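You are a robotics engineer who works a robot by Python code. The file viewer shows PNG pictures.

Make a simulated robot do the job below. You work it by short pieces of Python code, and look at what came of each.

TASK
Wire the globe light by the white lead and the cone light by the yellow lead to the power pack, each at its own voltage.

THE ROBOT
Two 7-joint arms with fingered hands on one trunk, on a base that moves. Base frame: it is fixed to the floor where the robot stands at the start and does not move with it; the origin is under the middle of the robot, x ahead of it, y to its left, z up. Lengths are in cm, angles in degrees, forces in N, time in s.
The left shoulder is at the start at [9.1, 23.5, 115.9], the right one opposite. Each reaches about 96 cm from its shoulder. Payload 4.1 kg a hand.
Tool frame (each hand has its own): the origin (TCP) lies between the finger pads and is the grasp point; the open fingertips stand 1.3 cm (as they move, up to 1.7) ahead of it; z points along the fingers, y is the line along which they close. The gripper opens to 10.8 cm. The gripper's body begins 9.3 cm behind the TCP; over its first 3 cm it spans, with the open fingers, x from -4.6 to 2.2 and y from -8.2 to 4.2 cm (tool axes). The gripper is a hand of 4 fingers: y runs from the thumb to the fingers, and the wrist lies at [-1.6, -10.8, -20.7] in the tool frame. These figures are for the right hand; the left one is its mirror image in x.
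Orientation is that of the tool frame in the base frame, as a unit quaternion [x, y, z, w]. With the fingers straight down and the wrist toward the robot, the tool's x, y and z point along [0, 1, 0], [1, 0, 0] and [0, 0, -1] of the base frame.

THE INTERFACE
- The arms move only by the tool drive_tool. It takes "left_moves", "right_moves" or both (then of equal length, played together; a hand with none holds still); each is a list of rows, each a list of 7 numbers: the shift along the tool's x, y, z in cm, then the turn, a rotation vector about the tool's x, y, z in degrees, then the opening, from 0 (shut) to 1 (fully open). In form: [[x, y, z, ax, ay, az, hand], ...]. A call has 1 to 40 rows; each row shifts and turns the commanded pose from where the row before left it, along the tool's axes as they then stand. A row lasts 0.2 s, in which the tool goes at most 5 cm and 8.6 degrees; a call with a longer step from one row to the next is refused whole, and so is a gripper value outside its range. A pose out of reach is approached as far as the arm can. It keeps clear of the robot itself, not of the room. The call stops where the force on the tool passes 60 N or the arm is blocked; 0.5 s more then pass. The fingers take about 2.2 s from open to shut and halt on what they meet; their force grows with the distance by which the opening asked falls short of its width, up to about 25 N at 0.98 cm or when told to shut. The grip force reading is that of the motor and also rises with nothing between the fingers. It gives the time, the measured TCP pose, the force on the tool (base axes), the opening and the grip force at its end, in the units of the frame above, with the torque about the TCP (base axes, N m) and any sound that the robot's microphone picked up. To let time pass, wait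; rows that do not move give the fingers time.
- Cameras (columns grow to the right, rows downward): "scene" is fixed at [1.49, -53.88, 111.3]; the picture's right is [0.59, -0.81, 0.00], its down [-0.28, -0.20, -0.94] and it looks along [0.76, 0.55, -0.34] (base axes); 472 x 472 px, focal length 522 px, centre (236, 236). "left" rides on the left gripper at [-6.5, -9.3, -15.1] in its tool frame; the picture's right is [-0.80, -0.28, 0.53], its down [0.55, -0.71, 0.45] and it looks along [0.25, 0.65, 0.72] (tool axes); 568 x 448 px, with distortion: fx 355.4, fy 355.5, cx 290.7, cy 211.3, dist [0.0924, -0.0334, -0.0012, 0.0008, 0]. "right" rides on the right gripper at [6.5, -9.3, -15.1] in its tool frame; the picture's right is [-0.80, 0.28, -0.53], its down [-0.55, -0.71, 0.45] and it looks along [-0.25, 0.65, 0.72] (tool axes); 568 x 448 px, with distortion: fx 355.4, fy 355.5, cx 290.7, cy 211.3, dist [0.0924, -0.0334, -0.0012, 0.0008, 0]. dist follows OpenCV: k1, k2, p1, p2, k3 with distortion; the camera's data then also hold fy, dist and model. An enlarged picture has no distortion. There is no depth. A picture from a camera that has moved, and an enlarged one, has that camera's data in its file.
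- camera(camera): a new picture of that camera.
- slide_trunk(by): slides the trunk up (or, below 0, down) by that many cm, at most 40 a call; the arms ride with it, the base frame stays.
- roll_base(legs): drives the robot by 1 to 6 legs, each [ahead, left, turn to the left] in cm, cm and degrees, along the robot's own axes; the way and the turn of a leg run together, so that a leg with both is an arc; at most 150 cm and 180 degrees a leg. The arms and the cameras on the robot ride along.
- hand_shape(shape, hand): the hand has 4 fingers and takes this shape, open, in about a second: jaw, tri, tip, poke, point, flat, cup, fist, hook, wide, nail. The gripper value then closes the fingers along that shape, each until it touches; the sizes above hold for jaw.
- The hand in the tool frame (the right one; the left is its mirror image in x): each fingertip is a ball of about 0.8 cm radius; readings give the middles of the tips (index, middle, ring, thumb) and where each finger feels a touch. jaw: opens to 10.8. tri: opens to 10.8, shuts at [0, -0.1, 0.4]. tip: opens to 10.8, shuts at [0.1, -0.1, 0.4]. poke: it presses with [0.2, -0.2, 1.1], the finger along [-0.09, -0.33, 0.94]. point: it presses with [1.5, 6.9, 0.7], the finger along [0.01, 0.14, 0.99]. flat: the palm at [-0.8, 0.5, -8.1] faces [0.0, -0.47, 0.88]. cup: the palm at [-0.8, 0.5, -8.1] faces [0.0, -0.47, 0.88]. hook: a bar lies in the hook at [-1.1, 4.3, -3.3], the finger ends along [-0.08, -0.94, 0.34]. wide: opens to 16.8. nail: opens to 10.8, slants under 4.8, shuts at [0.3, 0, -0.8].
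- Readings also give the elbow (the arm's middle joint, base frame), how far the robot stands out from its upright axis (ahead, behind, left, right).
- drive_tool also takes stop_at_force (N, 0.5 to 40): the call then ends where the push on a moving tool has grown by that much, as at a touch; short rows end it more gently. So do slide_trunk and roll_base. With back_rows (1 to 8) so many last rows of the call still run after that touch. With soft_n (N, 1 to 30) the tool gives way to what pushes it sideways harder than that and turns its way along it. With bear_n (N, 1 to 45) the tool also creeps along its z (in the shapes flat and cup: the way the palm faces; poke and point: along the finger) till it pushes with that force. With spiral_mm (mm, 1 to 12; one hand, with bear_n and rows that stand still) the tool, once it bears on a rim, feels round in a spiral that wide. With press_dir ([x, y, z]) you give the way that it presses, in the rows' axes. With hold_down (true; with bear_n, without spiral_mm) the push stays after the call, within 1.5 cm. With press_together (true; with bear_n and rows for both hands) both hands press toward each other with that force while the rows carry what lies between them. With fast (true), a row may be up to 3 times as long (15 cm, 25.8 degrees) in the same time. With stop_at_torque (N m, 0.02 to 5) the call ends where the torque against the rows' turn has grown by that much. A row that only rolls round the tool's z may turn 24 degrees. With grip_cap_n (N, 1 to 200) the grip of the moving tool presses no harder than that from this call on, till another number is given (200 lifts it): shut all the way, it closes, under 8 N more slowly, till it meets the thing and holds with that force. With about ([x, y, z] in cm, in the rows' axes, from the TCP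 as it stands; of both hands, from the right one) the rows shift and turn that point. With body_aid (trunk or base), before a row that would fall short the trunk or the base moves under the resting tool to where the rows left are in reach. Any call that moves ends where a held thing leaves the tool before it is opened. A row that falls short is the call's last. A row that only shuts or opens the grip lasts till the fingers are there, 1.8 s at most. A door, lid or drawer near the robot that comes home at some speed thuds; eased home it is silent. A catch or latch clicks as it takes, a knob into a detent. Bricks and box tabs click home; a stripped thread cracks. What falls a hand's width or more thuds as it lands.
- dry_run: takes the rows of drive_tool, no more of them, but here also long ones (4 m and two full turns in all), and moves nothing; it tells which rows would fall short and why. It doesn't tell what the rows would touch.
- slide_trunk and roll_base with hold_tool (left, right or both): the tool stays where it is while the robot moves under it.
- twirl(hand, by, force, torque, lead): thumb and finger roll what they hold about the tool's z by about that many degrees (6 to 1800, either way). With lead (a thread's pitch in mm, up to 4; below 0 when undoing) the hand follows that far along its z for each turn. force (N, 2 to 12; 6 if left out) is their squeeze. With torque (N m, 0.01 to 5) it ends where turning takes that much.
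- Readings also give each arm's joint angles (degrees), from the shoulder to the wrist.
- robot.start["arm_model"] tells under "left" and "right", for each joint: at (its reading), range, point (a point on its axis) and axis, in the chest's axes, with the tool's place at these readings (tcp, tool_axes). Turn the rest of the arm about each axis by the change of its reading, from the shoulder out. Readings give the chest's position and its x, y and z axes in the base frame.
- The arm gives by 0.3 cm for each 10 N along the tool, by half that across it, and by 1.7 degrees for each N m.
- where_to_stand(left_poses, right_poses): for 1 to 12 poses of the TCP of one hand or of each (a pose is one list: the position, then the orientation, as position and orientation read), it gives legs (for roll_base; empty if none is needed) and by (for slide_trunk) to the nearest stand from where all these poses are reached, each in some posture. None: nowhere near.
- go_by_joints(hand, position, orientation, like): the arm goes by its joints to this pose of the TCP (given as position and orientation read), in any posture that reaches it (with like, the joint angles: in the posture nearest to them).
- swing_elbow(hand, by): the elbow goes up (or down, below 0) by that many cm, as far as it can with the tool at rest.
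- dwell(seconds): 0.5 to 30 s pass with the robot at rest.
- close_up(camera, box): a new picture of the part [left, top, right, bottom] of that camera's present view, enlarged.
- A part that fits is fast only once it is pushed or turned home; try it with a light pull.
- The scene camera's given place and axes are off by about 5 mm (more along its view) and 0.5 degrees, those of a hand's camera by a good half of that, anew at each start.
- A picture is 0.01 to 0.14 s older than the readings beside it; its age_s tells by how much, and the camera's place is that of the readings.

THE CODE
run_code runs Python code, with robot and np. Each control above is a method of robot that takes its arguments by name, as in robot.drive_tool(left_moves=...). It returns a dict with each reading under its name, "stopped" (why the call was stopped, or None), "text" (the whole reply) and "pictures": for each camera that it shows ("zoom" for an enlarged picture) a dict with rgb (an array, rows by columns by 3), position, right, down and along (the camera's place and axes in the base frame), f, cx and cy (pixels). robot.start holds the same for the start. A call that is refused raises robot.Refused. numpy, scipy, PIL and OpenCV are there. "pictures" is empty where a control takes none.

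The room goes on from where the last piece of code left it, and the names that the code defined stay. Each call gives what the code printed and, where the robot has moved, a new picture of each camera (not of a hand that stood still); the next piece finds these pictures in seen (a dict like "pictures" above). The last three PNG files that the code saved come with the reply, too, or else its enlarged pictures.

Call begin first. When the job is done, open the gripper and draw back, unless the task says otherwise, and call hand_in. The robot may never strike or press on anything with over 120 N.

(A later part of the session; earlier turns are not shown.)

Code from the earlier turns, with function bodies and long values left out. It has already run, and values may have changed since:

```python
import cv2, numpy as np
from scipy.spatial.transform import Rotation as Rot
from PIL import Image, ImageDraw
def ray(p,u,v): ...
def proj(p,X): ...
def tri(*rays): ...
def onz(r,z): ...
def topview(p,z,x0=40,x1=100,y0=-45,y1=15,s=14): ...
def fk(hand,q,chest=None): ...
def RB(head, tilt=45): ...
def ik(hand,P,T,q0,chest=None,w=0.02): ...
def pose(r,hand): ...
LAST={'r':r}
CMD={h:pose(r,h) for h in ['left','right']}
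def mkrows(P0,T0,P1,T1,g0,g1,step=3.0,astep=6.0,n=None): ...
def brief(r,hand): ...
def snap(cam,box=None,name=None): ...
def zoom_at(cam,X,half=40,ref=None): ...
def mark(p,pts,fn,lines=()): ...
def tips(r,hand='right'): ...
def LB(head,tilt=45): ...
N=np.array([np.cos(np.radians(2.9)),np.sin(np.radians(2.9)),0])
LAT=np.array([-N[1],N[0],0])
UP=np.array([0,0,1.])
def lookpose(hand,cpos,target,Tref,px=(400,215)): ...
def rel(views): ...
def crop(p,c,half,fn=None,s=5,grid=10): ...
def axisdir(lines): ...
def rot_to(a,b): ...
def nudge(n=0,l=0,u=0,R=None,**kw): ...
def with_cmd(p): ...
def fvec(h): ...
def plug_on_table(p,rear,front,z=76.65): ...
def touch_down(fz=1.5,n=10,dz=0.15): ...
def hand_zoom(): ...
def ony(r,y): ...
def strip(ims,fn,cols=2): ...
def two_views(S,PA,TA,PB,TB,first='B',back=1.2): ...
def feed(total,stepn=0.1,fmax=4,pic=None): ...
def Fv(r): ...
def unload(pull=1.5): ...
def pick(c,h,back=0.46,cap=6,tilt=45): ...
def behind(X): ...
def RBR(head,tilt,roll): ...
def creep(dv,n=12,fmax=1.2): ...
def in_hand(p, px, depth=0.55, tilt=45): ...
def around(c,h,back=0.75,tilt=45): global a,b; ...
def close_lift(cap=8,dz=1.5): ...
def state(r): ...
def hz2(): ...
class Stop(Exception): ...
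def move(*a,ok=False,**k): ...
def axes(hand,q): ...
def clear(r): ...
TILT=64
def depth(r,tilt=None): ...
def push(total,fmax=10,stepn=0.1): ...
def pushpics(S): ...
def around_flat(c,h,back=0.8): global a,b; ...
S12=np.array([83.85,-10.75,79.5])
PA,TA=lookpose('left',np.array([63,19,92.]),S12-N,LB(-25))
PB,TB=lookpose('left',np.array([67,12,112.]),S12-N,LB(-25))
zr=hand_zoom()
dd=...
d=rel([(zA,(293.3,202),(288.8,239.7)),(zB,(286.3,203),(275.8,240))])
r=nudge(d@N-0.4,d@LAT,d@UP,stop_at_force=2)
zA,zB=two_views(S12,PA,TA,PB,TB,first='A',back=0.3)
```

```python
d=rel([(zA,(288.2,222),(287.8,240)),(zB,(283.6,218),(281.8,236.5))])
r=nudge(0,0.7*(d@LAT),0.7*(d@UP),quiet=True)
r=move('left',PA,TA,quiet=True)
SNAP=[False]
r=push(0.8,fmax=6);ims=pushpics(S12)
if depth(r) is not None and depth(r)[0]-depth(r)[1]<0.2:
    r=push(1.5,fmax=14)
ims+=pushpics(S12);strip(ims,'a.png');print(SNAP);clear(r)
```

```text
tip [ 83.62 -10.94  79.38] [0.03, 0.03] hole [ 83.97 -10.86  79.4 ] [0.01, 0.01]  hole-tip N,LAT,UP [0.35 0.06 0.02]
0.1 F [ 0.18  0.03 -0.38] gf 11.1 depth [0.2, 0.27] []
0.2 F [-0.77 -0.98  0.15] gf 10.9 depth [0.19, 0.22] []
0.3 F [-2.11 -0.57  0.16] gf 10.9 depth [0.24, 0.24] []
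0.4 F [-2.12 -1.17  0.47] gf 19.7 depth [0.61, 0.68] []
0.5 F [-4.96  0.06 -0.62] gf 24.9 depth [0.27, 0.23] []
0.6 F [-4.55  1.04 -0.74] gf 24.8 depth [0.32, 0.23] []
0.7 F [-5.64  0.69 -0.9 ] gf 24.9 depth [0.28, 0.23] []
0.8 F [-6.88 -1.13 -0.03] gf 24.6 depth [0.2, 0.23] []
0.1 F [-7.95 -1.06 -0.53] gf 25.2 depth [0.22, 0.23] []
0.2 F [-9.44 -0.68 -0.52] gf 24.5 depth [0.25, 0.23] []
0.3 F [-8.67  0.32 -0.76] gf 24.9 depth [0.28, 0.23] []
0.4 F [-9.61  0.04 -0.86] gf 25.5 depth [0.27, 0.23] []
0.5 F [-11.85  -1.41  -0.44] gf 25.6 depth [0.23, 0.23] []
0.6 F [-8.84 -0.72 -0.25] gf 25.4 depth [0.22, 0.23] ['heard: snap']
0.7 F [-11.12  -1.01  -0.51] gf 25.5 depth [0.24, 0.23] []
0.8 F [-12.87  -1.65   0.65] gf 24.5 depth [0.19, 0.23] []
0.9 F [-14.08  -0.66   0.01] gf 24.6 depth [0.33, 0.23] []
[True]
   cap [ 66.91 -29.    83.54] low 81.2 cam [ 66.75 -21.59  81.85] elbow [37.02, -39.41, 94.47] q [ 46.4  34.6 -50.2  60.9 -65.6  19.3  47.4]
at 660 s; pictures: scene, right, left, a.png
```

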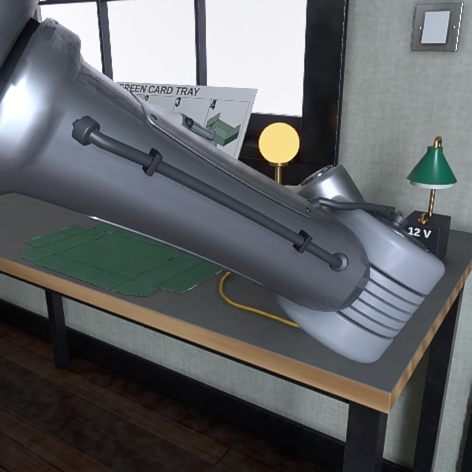

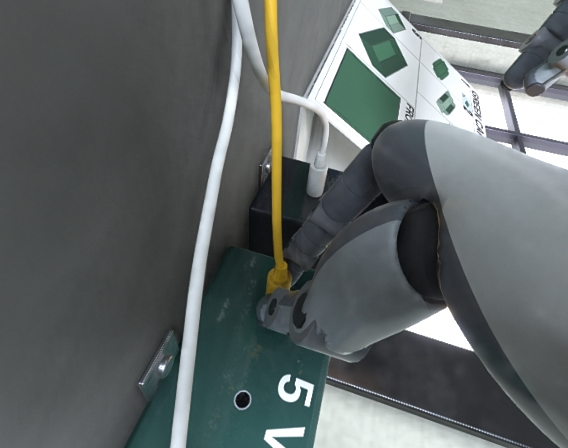

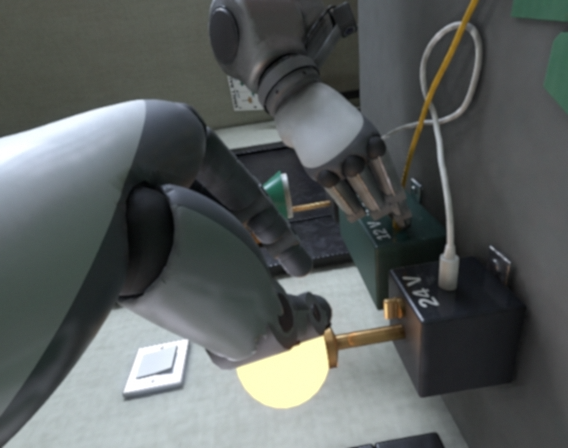

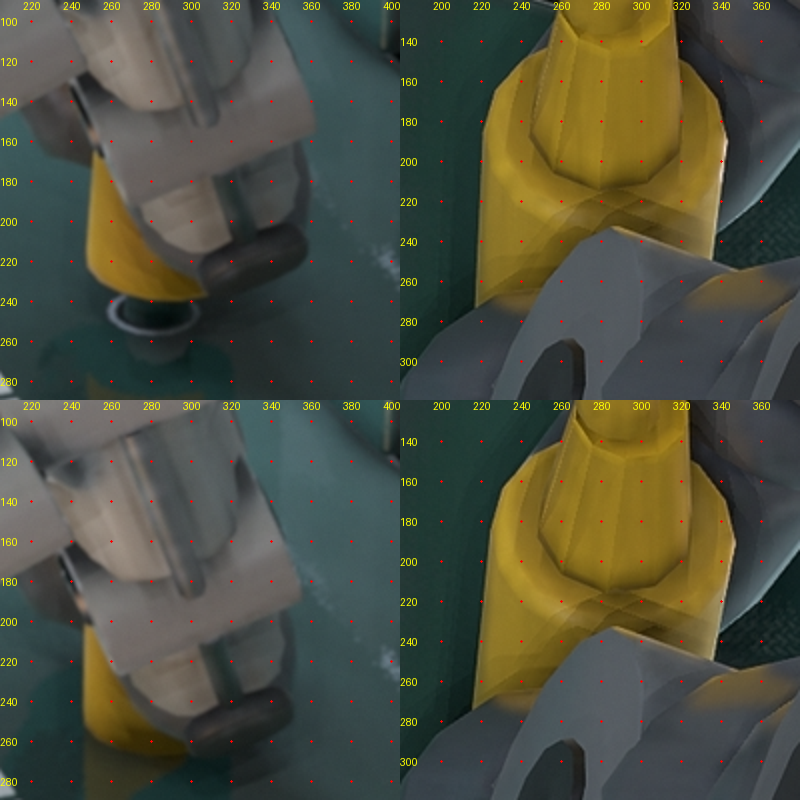

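```python
r=unload(pull=1.0)
r=nudge(0.12,0,0,tail=2,quiet=True)
SEAT_12=CMD['right'];print(SEAT_12[0])
r=move('right',None,None,0.22,tail=3,quiet=True)
r=move('right',CMD['right'][0]+np.array([-1.0,0,3]),None,step=0.6,stop_at_force=4,quiet=True);clear(r)
r=move('right',[74,-16,90],RB(-5,58),step=1.5,quiet=True);clear(r)
zA2=zoom_at('left',S12-1.5*N,50);Image.fromarray(zA2['rgb']).save('a.png')
r=move('left',[64,22,100],LB(-30),quiet=True)
r=move('right',[66,-24,92],RB(-35,52),step=2,astep=5,quiet=True);clear(r)
r=robot.swing_elbow(hand='right',by=max(2,120-r['right_elbow'][2]));LAST['r']=r;clear(r)
```

```text
back [-9.97  0.18 -1.06] 25.1 []
back [-4.84 -0.3   0.37] 24.9 []
back [-1.86  0.3   0.71] 24.7 []
back [1.82 1.64 0.79] 25.2 []
[ 82.8  -11.23  80.32]
   cap [ 66.98 -29.69  87.37] low 84.6 cam [ 65.58 -21.51  84.75] elbow [37.31, -42.55, 97.42] q [ 49.2  40.1 -55.3  67.7 -68.6  16.1  57.4]
   cap [ 62.86 -31.91 105.95] low 102.2 cam [ 56.67 -23.89  92.67] elbow [34.62, -51.11, 107.33] q [  56.6   59.3  -59.    95.2 -121.6   22.5  132.9]
   cap [ 51.16 -30.99 112.17] low 108.9 cam [ 47.21 -22.43  96.61] elbow [28.54, -50.44, 96.38] q [  34.2   50.9  -22.3  118.9 -150.5   69.7  156.4]
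   cap [ 51.65 -28.68 113.79] low 111.1 cam [ 47.2  -22.36  96.61] elbow [30.86, -53.62, 104.7] q [  45.7   61.8  -39.8  119.4 -149.8   64.   172.5]
at 679 s; pictures: scene, right, left, a.png
```

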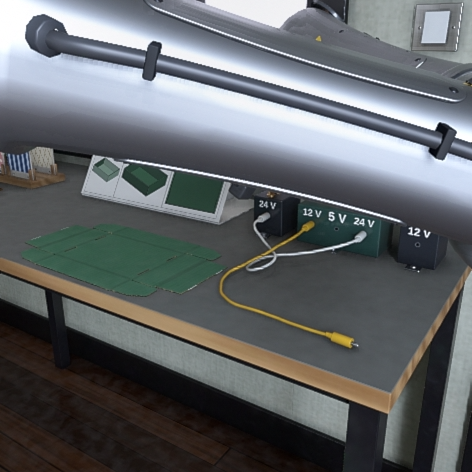

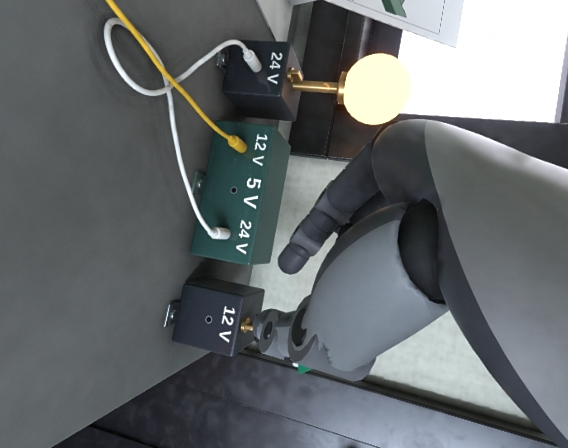

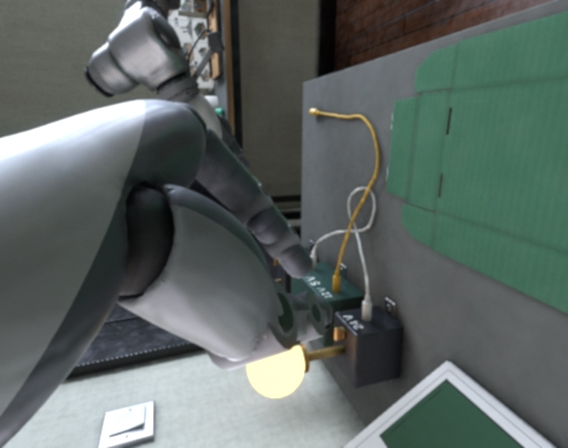

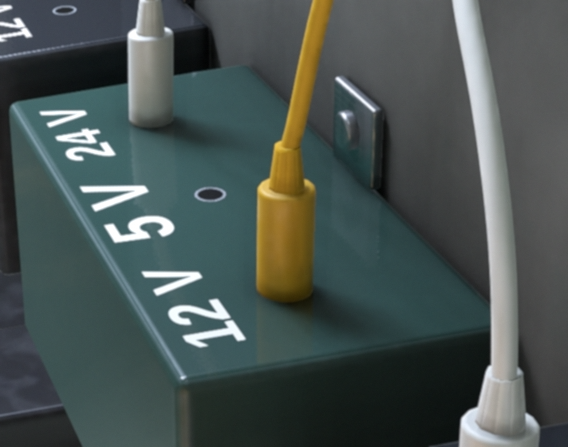

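```python
r=move('right',[59,-22,100],RB(0,50),step=2.5,astep=5,quiet=True);clear(r)
P,T=np.array([60,-22,100.]),RB(0,50)
r=robot.go_by_joints(hand='right',position=[float(x) for x in P],orientation=[float(x) for x in Rot.from_matrix(T).as_quat()],like=[79.8,83.8,-99.5,127.8,12.5,-11.7,14.0])
LAST['r']=r;CMD['right']=(P,T);brief(r,'right');clear(r)
r=move('right',[58,-28,90],RB(-50,48),step=2,astep=5,quiet=True,stop_at_force=6);clear(r)
r=move('right',[54,-31.5,83],RB(-90,45),0.24,step=1.5,astep=5,stop_at_force=5);clear(r)
vY=zoom_at('right',[54,-32,77],55);Image.fromarray(vY['rgb']).save('b.png')
```

```text
cap [ 50.97 -39.76 115.37] low 111.4 cam [ 42.93 -31.24 105.17] elbow [23.71, -58.71, 110.28] q [ 38.6  76.2 -30.2 117.9 -95.8  40.1 119.3]
right P [ 59.94 -22.04  99.82] cmd-err [-0.06 -0.04 -0.18] ang-err [0.21 0.2  0.1 ] F [0.2, -0.5, 0.4] w 2.48 gf 0.0 stopped None
   q [83.8, 89.0, -101.9, 132.7, 15.9, -13.6, 13.2] elbow [24.05, -57.78, 124.44]
   cap [ 39.63 -34.62 106.39] low 104.2 cam [ 43.89 -31.27 104.92] elbow [24.05, -57.78, 124.44] q [  83.8   89.  -101.9  132.7   15.9  -13.6   13.2]
   cap [ 34.73 -26.63  97.26] low 94.9 cam [ 40.37 -21.89  95.51] elbow [30.53, -55.17, 113.87] q [ 64.1  73.  -93.5 138.3   3.2 -76.8  47.1]
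right P [ 54.03 -31.54  83.21] cmd-err [ 0.03 -0.04  0.21] ang-err [-0.08 -0.   -0.  ] F [-0.5, -0.1, -0.1] w 2.66 gf 0.1 stopped None
   q [57.8, 58.6, -89.1, 131.2, 17.4, -112.0, 71.6] elbow [34.97, -50.61, 105.88]
   cap [ 35.38 -19.87  92.7 ] low 89.6 cam [ 44.49 -16.29  89.3 ] elbow [34.97, -50.61, 105.88] q [  57.8   58.6  -89.1  131.2   17.4 -112.    71.6]
at 692 s; pictures: scene, right, b.png
```

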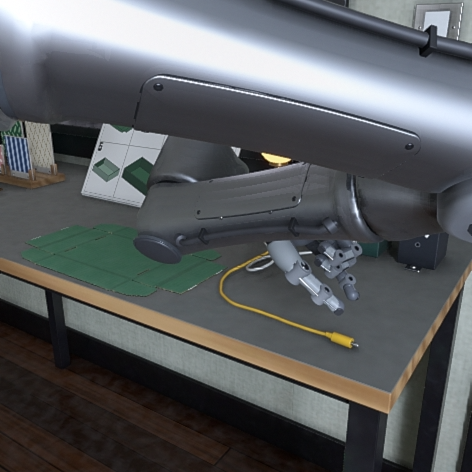

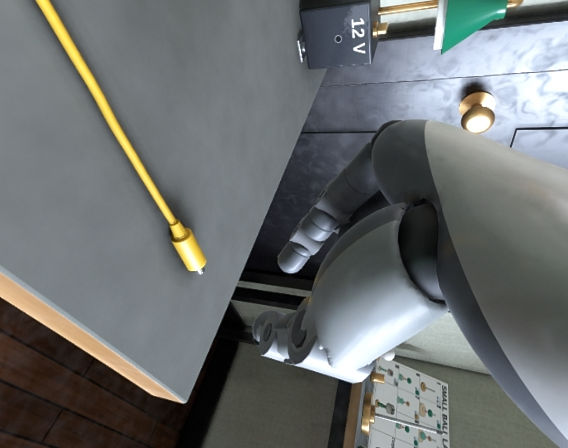

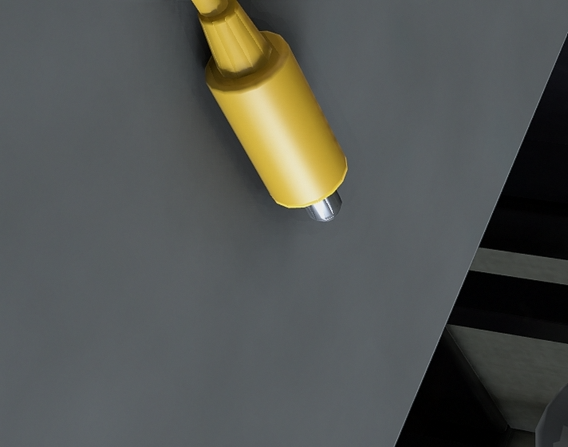

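```python
c,h=plug_on_table(vY,(247,61),(310,180))
r=robot.swing_elbow(hand='right',by=15);LAST['r']=r;clear(r)
P=c-0.8*fvec(h);P[2]=76.8
move('right',P,RB(h,TILT),dry=True)
r=move('right',[c[0],c[1]+0.6,80],RB(h,45),0.24,step=1,quiet=True);clear(r)
vY2=zoom_at('right',c+[0,0,1],60);crop(vY2,(240,210),130,'a.png',3,20)
```

```text
rear [ 55.14 -29.86  76.65] front [ 55.   -32.42  76.65] len 2.5588566953490064 heading -93.14161633178631
   cap [ 35.01 -23.27  95.82] low 92.0 cam [ 44.46 -16.2   89.28] elbow [41.18, -43.68, 121.09] q [  91.4   54.6 -128.7  133.4   31.6  -96.8   98.9]
every row is in reach
right fingertips at the last pose, as now bent (base frame): [[57.1, -30.8, 76.6], [55.0, -26.2, 79.8], [54.6, -26.1, 81.9], [52.9, -30.6, 76.8]]
   cap [ 36.64 -21.49  93.08] low 89.2 cam [ 46.39 -14.72  86.16] elbow [42.88, -41.93, 118.61] q [  88.1   49.8 -127.2  127.5   34.8  -96.8  101.3]
at 695 s; pictures: scene, right, a.png
```

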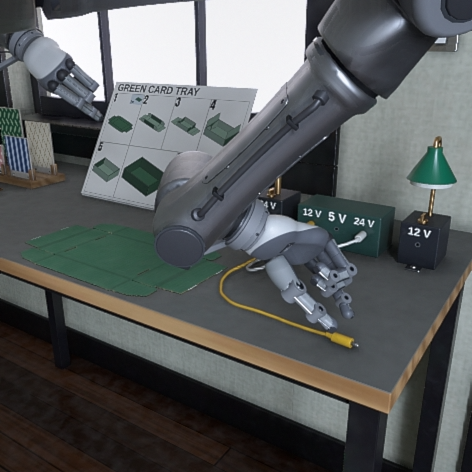

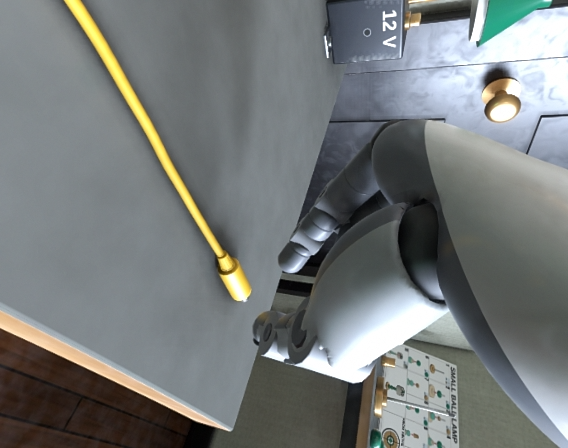

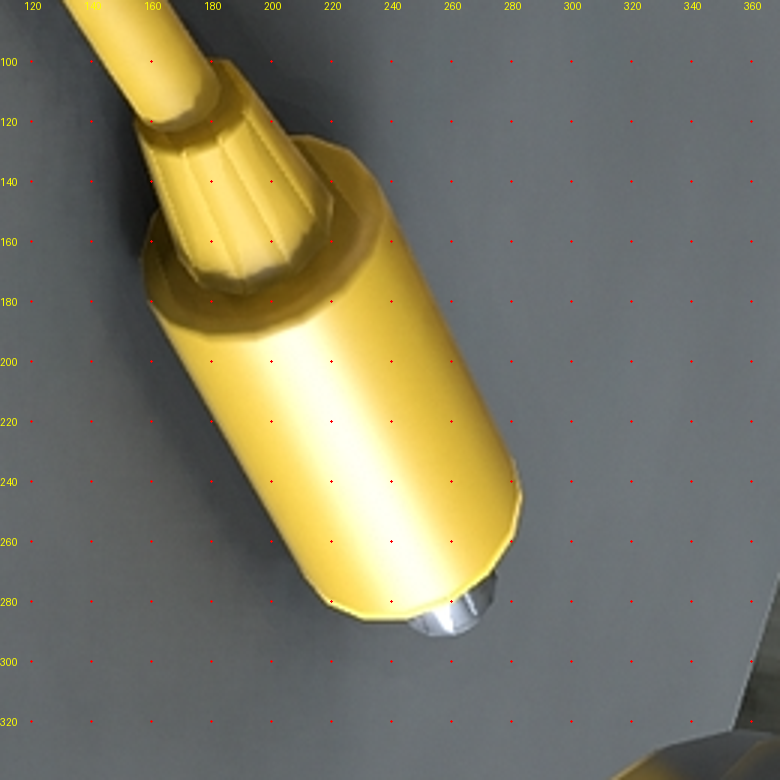

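```python
c,h=plug_on_table(vY2,(198,158.5),(247.5,255.5))
c=c+0.1*np.cross(UP,fvec(h))
r=around_flat(c,h,back=0.62)
```

```text
rear [ 55.35 -30.06  76.65] front [ 55.2  -32.62  76.65] len 2.5590680474954657 heading -93.26893158259189
   cap [ 37.08 -17.94  89.2 ] low 85.3 cam [ 46.81 -14.01  80.98] elbow [45.46, -35.93, 116.11] q [  86.9   38.6 -130.3  120.3   41.8 -109.4   97.5]
[ 55.41 -30.73  77.13] [-0.07, -0.12, 0.34] None
[ 55.41 -30.73  77.01] [0.23, 0.25, -0.41] None
[ 55.41 -30.73  76.89] [-0.48, -0.14, 0.36] None
[ 55.41 -30.73  76.77] [-0.08, 0.18, 1.1] [[0.4, 2.08, 1.08], None, None, [0.62, -2.09, 0.73]]
[ 55.41 -30.73  76.65] [-0.66, -0.68, 4.42] [[0.31, 2.05, 1.22], None, None, [0.53, -2.26, 0.87]]
   cap [ 37.12 -17.84  86.11] low 82.1 cam [ 46.85 -13.9   77.79] elbow [45.77, -35.28, 112.9] q [  83.4   36.3 -130.8  116.1   40.3 -108.6   98. ]
at 704 s; pictures: scene, right, a.png, b.png
```

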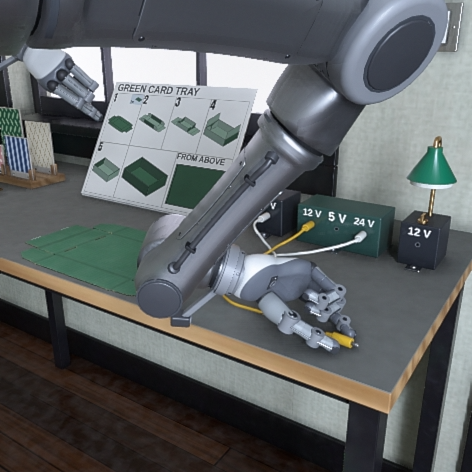

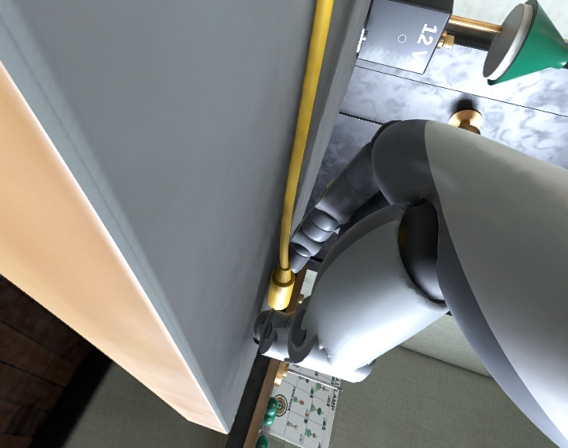

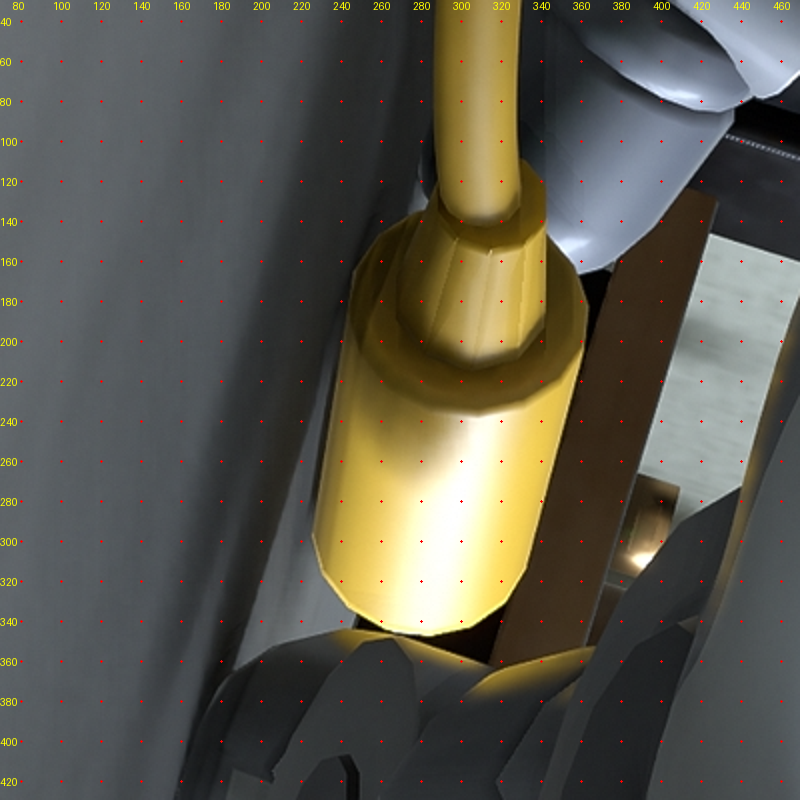

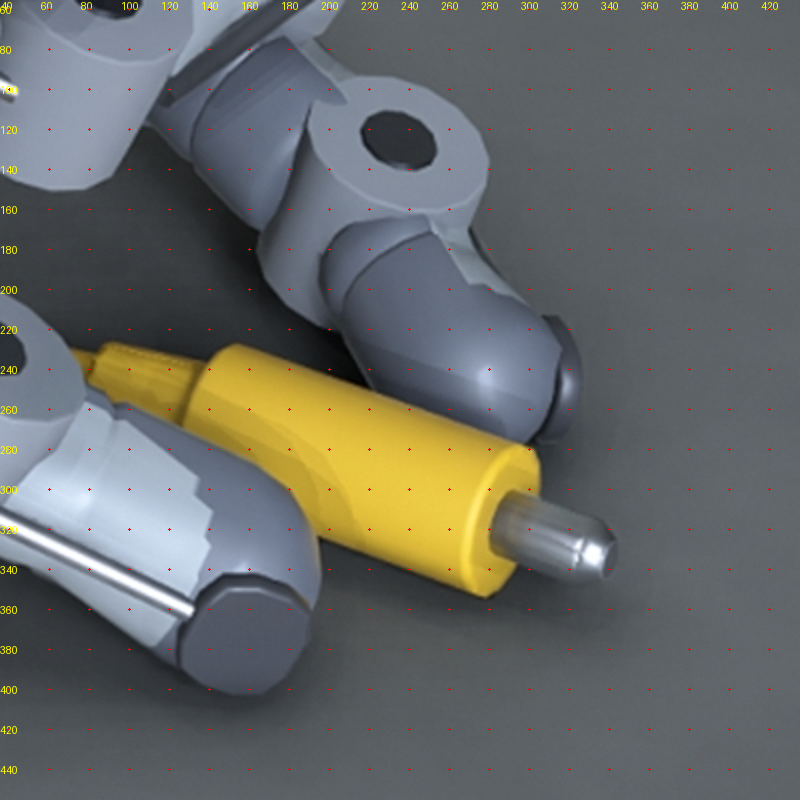

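```python
r=move('right',CMD['right'][0]+[0,0,0.1],None,tail=2,quiet=True);state(r)
r=close_lift(cap=5,dz=1.0)
r=move('right',None,None,0.0,tail=4,grip_cap_n=25,quiet=True);state(r)
r=move('right',CMD['right'][0]+[0,0,0.5],None,tail=6,quiet=True);state(r)
ims=[crop(hand_zoom(),(280,220),120,None,2,20)]
dp=depth(r);assert dp and dp[0]-dp[1]<0.15
r=move('right',[58,-31,81],None,step=1.0,quiet=True);state(r)
r=move('right',[66,-32,82],RB(-70,TILT),step=1.5,astep=4,quiet=True,stop_at_force=5);state(r);clear(r)
r=move('right',[72,-31.5,82],RB(-35,TILT),step=1.5,astep=4,quiet=True,stop_at_force=5);state(r);clear(r)
ims.append(crop(hand_zoom(),(280,220),120,None,2,20));strip(ims,'a.png')
move('right',[83.5,-30.6,80.4],RB(5,TILT),dry=True)
```

```text
[ 55.41 -30.73  76.75] F [-0.7  -0.5   3.28] w 2.59 gf 0.0 depth (np.float64(0.82), np.float64(0.06)) [[0.4, 2.09, 1.11], None, None, [0.61, -2.12, 0.55]]
right P [ 55.53 -30.82  77.85] cmd-err [ 0.12 -0.09  0.1 ] ang-err [ 0.19 -0.16  0.12] F [0.26, 0.12, -0.16] w 0.14 gf 3.3 stopped None
   q [84.8, 36.8, -131.0, 117.5, 41.1, -108.5, 98.2] elbow [45.62, -35.2, 114.33]
[[0.07, 0.95, 0.56], [-0.92, -0.38, -5.93], [-2.71, -0.54, -6.55], [0.0, -1.45, 0.44]] [[0.11, 0.49, 0.55], None, None, [0.12, -0.7, 0.4]] (np.float64(0.31), np.float64(0.25))
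[ 55.41 -30.73  77.75] F [ 0.04 -0.02 -0.12] w 0.14 gf 11.4 depth (np.float64(0.39), np.float64(0.44)) [[0.38, 0.33, 0.47], None, None, [0.09, -0.81, 0.35]]
[ 55.41 -30.73  78.25] F [ 0.17  0.02 -0.08] w 0.07 gf 10.7 depth (np.float64(0.46), np.float64(0.43)) [[0.47, 0.48, 0.56], None, None, [0.13, -0.63, 0.3]]
[ 58. -31.  81.] F [-0.1 -0.2  0.5] w 0.02 gf 11.6 depth (np.float64(0.44), np.float64(0.43)) [[0.43, 0.55, 0.38], None, None, [0.17, -0.75, 0.41]]
[ 66. -32.  82.] F [-0.1 -1.1  0.3] w 0.13 gf 11.5 depth (np.float64(0.29), np.float64(0.27)) [[0.11, 0.51, 0.48], None, None, [0.1, -0.7, 0.42]]
   cap [ 43.37 -25.61  87.9 ] low 84.4 cam [ 51.16 -19.92  82.99] elbow [42.6, -42.18, 116.83] q [  86.    49.3 -130.1  113.3   12.2  -90.1   75.6]
[ 72.  -31.5  82. ] F [-0.7 -0.4 -0.2] w 0.23 gf 11.1 depth (np.float64(0.33), np.float64(0.19)) [[0.15, 0.56, 0.49], None, None, [0.12, -0.66, 0.44]]
   cap [ 49.48 -38.16  87.13] low 83.8 cam [ 52.95 -29.63  83.  ] elbow [36.68, -49.82, 115.68] q [  79.    63.  -124.   102.   -27.4  -51.5   69.4]
every row is in reach
right fingertips at the last pose, as now bent (base frame): [[83.9, -29.6, 80.1], [78.3, -31.3, 84.0], [78.4, -31.6, 85.9], [83.9, -31.8, 80.3]]
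at 720 s; pictures: scene, right, a.png
```

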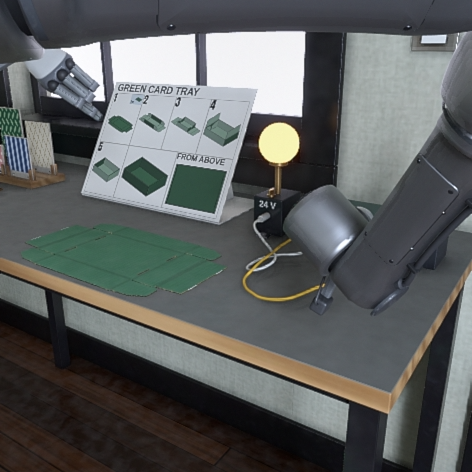

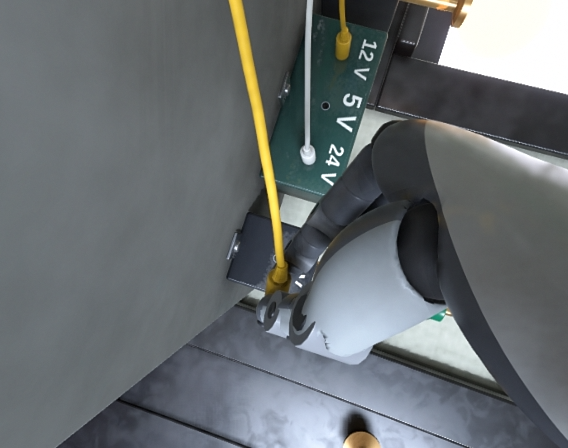

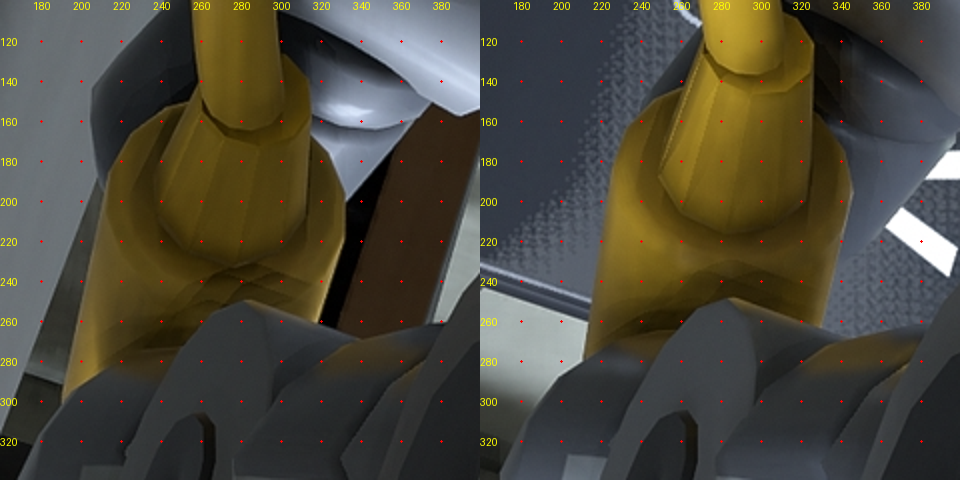

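```python
r=move('right',[77,-31,81],RB(-8,TILT),step=1.2,astep=4,quiet=True,stop_at_force=4);state(r);clear(r)
r=move('right',[80.2,-30.75,80.35],RB(4,TILT),step=0.8,astep=3,quiet=True,stop_at_force=3,tail=2);state(r);clear(r)
SC=np.array([84.95,-30.1,79.5])
PA,TA=lookpose('left',np.array([64,1,92.]),SC-N,LB(-25))
PB,TB=lookpose('left',np.array([68,-6,112.]),SC-N,LB(-25));print(PA,PB)
zr=hand_zoom()
r=move('left',[70,0,98],LB(-25),quiet=True)
zA,zB=two_views(SC,PA,TA,PB,TB,first='A',back=1.4);state(LAST['r'])
crop(zA,(300,210),120,'a.png',3);crop(zB,(300,210),120,'b.png',3);crop(zr,(280,220),100,'c.png',4)
```

```text
[ 77. -31.  81.] F [-0.1 -0.3  0.3] w 0.09 gf 11.0 depth (np.float64(0.25), np.float64(0.26)) [[0.07, 0.49, 0.48], None, None, [0.08, -0.68, 0.37]]
   cap [ 63.53 -46.52  95.37] low 91.6 cam [ 59.25 -38.03  82.11] elbow [36.59, -50.02, 114.84] q [  77.4   63.9 -113.3   76.9 -100.3  -23.3  128.2]
[ 80.2  -30.75  80.35] F [ 0.04  0.06 -0.13] w 0.13 gf 11.2 depth (np.float64(0.31), np.float64(0.26)) [[0.14, 0.42, 0.51], None, None, [0.12, -0.68, 0.36]]
   cap [ 69.31 -45.64  98.05] low 95.2 cam [ 64.28 -40.99  81.31] elbow [40.58, -45.42, 115.81] q [  83.2   54.7 -125.2   61.4 -120.4  -37.6  154.2]
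[ 76.32 -13.32  91.75] [ 78.94 -18.2  102.61]
[ 80.2  -30.75  80.35] F [ 0.01 -0.01  0.08] w 0.18 gf 11.1 depth (np.float64(0.33), np.float64(0.38)) [[0.22, 0.53, 0.47], None, None, [0.06, -0.7, 0.44]]
at 732 s; pictures: scene, right, left, a.png, b.png, c.png
```

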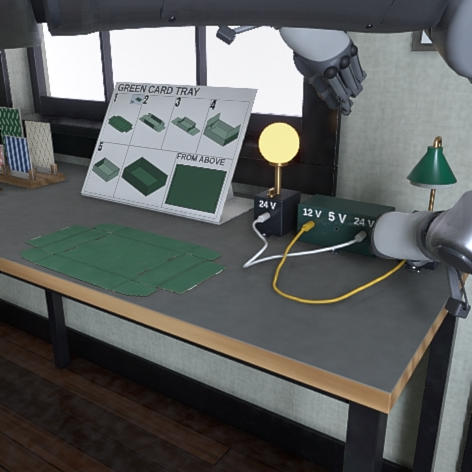

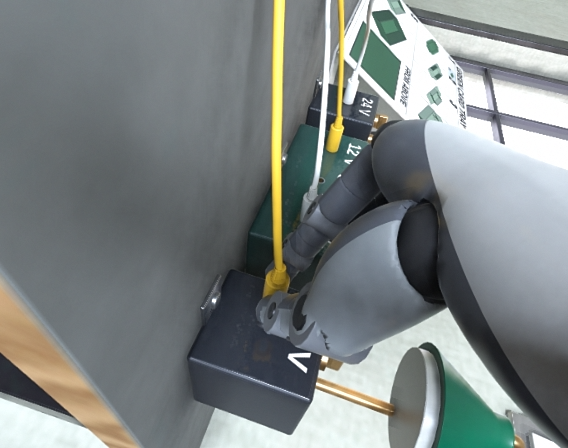

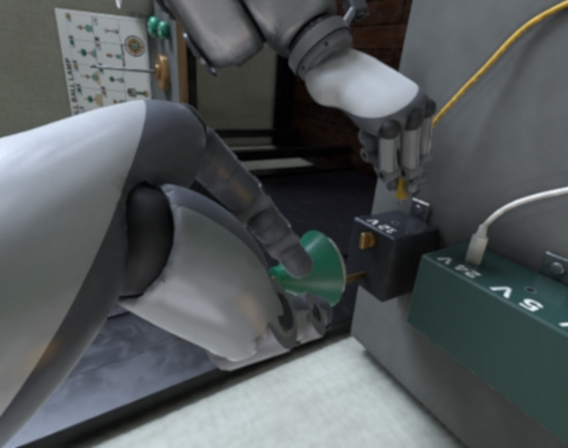

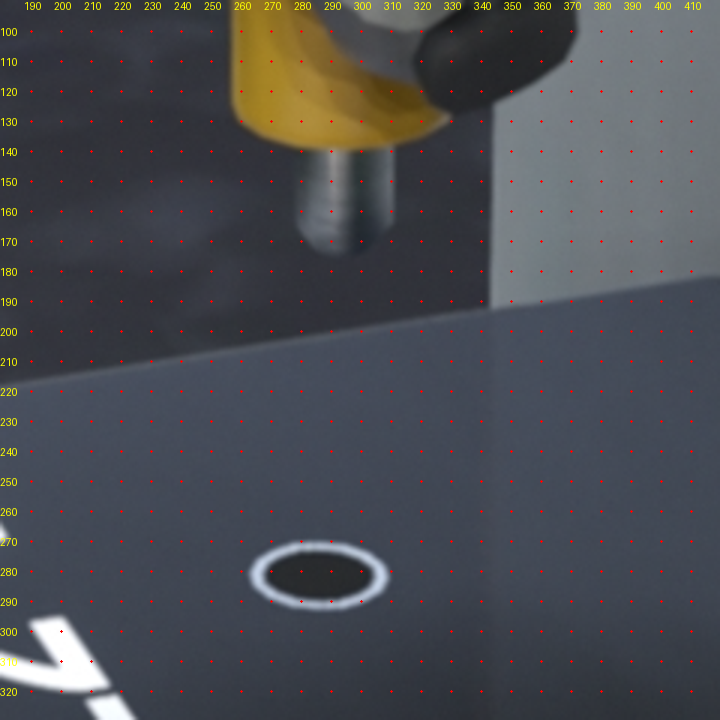

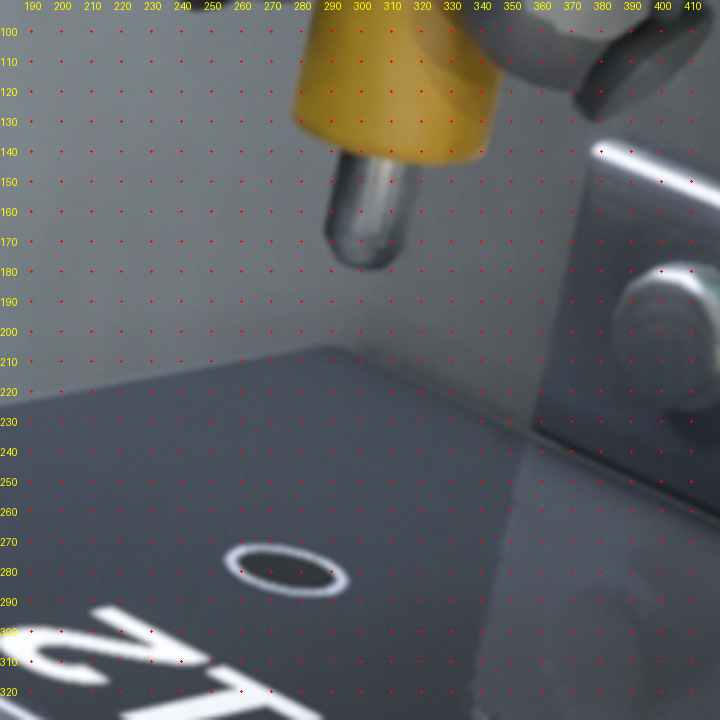

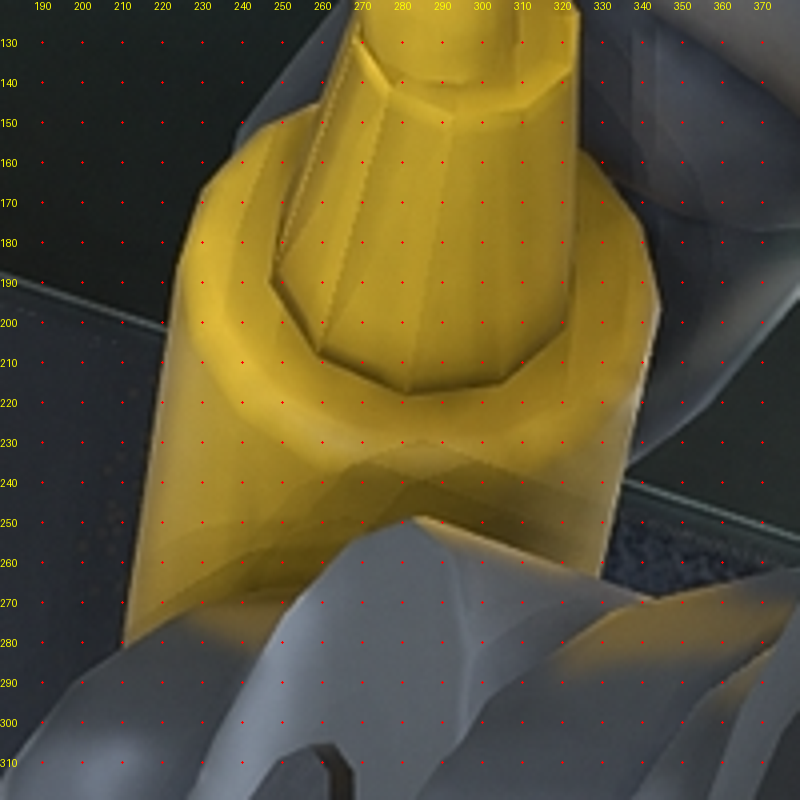

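```python
d=rel([(zA,(294.5,158.5),(285.8,281.3)),(zB,(301,166),(275,279.5))])
dd=axisdir([(zr,(223.5,188),(210,280)),(zr,(344.5,197),(329.5,263)),(zA,(256.5,90),(256.7,123)),(zB,(284,94),(276.5,128)),(zB,(347,113),(341,139))])
r=nudge(d@N-0.75,d@LAT,d@UP,rot_to(dd,N),stop_at_force=3);state(r);clear(r)
zA,zB=two_views(SC,PA,TA,PB,TB,first='B',back=0.3)
crop(zA,(290,210),70,'a.png',5);crop(zB,(285,210),70,'b.png',5)
```

```text
tip [ 82.4  -30.34  79.34] [0.03, 0.03] hole [ 84.78 -30.13  79.51] [0.03, 0.03]  hole-tip N,LAT,UP [2.39 0.09 0.17]
  plane normal [ 0.02 -0.2  -0.98] angle of N out of plane 0.6
  plane normal [ 0.03 -0.09 -1.  ] angle of N out of plane 1.2
  plane normal [ 0.02 -0.34  0.94] angle of N out of plane 0.4
  plane normal [ 0.03 -0.78  0.63] angle of N out of plane -0.8
  plane normal [ 0.03 -0.8   0.6 ] angle of N out of plane -0.7
dir [1.   0.05 0.01] yaw 2.8676149174098335 pitch 0.7633684434000967 res px [-0.2   0.49  0.63 -0.17 -0.08]
right P [ 81.97 -30.6   80.65] cmd-err [ 0.13 -0.02  0.09] ang-err [ 0.03 -0.42  0.29] F [-0.16, 0.13, -0.1] w 0.18 gf 11.2 stopped None
   q [82.5, 51.5, -125.6, 56.2, -122.4, -38.9, 158.3] elbow [41.58, -43.62, 115.88]
[ 81.84 -30.58  80.56] F [-0.16  0.13 -0.1 ] w 0.18 gf 11.2 depth (np.float64(0.4), np.float64(0.38)) [[0.39, 0.46, 0.45], None, None, [0.09, -0.7, 0.41]]
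   cap [ 70.98 -45.1   98.88] low 96.2 cam [ 66.03 -41.03  81.74] elbow [41.58, -43.62, 115.88] q [  82.5   51.5 -125.6   56.2 -122.4  -38.9  158.3]
at 738 s; pictures: scene, right, left, a.png, b.png
```

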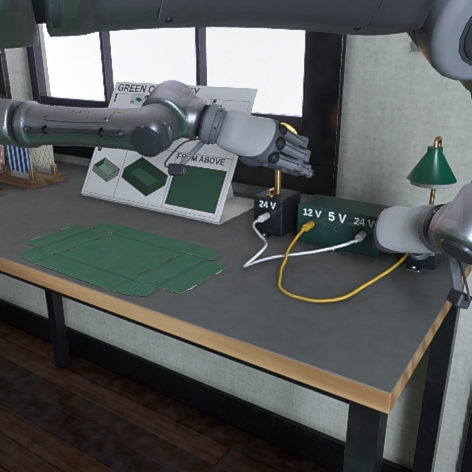

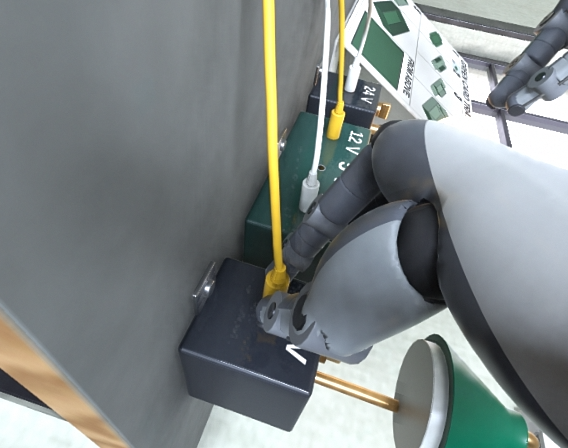

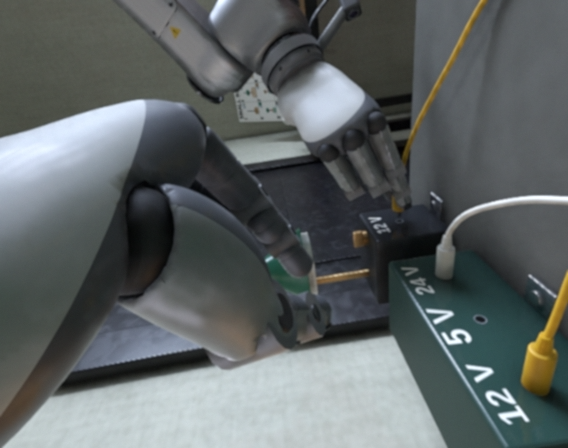

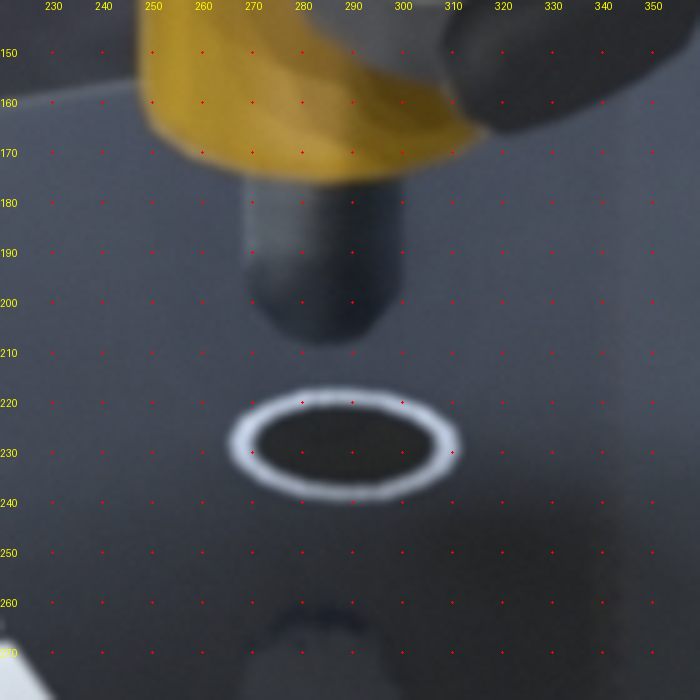

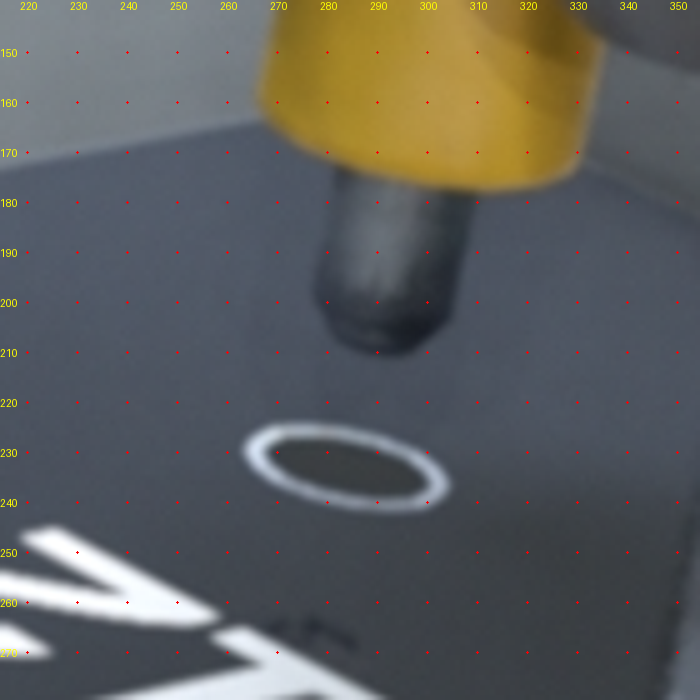

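```python
d=rel([(zA,(284.2,193),(288.5,228.3)),(zB,(291.7,197),(283.8,233))])
r=nudge(d@N-0.4,d@LAT,d@UP,stop_at_force=2);state(r)
zA,zB=two_views(SC,PA,TA,PB,TB,first='A',back=0.3)
crop(zA,(290,210),70,'a.png',5);crop(zB,(285,210),70,'b.png',5)
```

```text
tip [ 84.   -30.07  79.6 ] [0.02, 0.02] hole [ 84.84 -30.16  79.46] [0.01, 0.01]  hole-tip N,LAT,UP [ 0.84 -0.13 -0.14]
right P [ 82.2  -30.66  80.49] cmd-err [-0.08  0.03  0.07] ang-err [ 0.03 -0.42  0.29] F [-0.16, -0.15, -0.23] w 0.18 gf 11.7 stopped None
   q [82.2, 51.0, -125.8, 54.9, -122.8, -39.5, 159.2] elbow [41.61, -43.36, 115.56]
[ 82.28 -30.69  80.42] F [-0.16 -0.15 -0.23] w 0.18 gf 11.7 depth (np.float64(0.31), np.float64(0.38)) [[0.22, 0.48, 0.45], None, None, [0.04, -0.72, 0.42]]
at 741 s; pictures: scene, right, left, a.png, b.png
```

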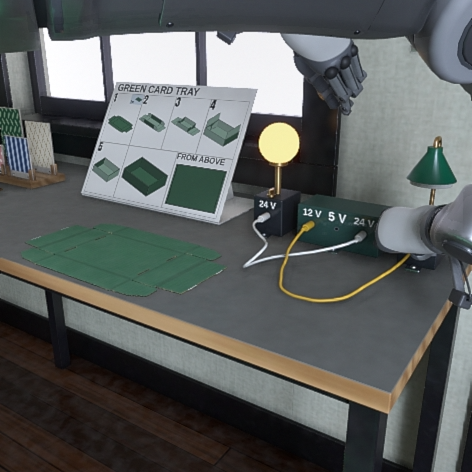

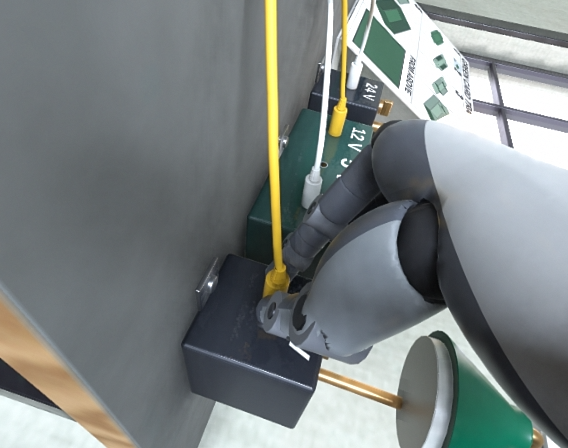

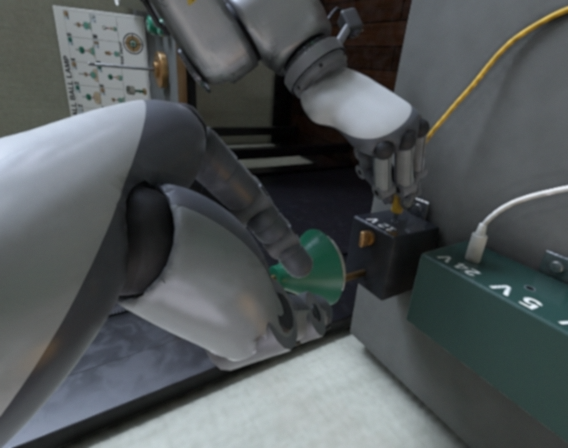

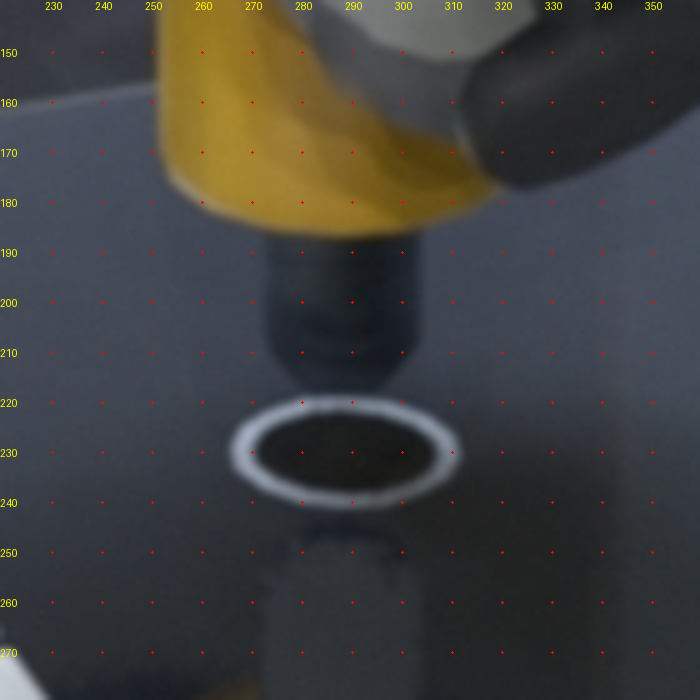

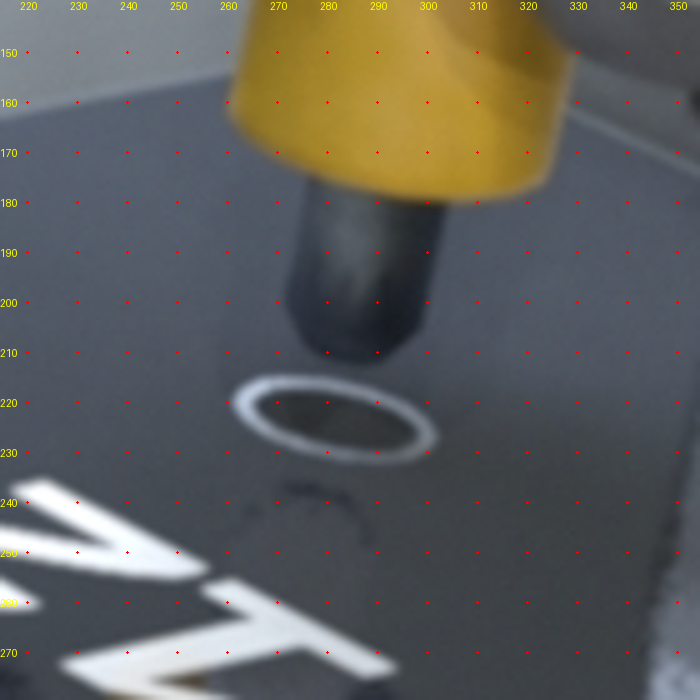

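```python
d=rel([(zA,(288,203.8),(288.5,229.8)),(zB,(286,199),(281.7,223.3))])
r=nudge(0.1,0.7*(d@LAT),0.7*(d@UP),quiet=True)
r=move('left',PA,TA,quiet=True)
SNAP=[False]
r=push(0.9,fmax=6);ims=pushpics(SC)
if depth(r) is not None and depth(r)[0]-depth(r)[1]<0.2:
    r=push(1.6,fmax=14)
ims+=pushpics(SC);strip(ims,'a.png');print(SNAP);clear(r)
```

```text
tip [ 84.26 -30.26  79.46] [0.09, 0.09] hole [ 84.78 -30.22  79.45] [0.09, 0.09]  hole-tip N,LAT,UP [ 0.53  0.01 -0.01]
0.1 F [ 0.06  0.13 -0.01] gf 11.3 depth [0.28, 0.24] []
0.2 F [-0.3   0.98 -0.28] gf 11.3 depth [0.28, 0.3] []
0.3 F [-0.89 -0.07 -0.27] gf 11.0 depth [0.29, 0.3] []
0.4 F [-2.48  0.2  -0.34] gf 24.8 depth [0.27, 0.28] []
0.5 F [-4.05  0.98 -0.09] gf 24.8 depth [0.26, 0.29] []
0.6 F [-4.78  0.75 -0.18] gf 25.5 depth [0.27, 0.29] []
0.7 F [-5.33  0.47 -0.25] gf 25.2 depth [0.26, 0.29] []
0.8 F [-6.43  0.27  0.23] gf 24.8 depth [0.29, 0.29] []
0.1 F [-7.02 -0.04  0.49] gf 24.4 depth [0.25, 0.29] []
0.2 F [-7.81  0.61  0.09] gf 24.9 depth [0.27, 0.29] []
0.3 F [-9.75  0.45  0.01] gf 25.4 depth [0.28, 0.29] []
0.4 F [-11.31   1.01   0.75] gf 24.6 depth [0.29, 0.29] []
0.5 F [-9.03  0.62  0.25] gf 24.9 depth [0.29, 0.25] []
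0.6 F [-9.6  -0.11  0.31] gf 24.8 depth [0.38, 0.25] ['heard: snap']
0.7 F [-11.19   0.21   1.28] gf 24.9 depth [0.24, 0.25] []
0.8 F [-13.19   0.26   0.28] gf 24.9 depth [0.32, 0.25] []
0.9 F [-15.    -0.26   0.22] gf 24.9 depth [0.29, 0.25] []
[True]
   cap [ 72.34 -44.48  99.35] low 96.9 cam [ 67.61 -41.02  81.75] elbow [42.71, -42.5, 114.65] q [  82.9   48.8 -127.    50.8 -124.3  -40.7  164.1]
at 766 s; pictures: scene, right, left, a.png
```

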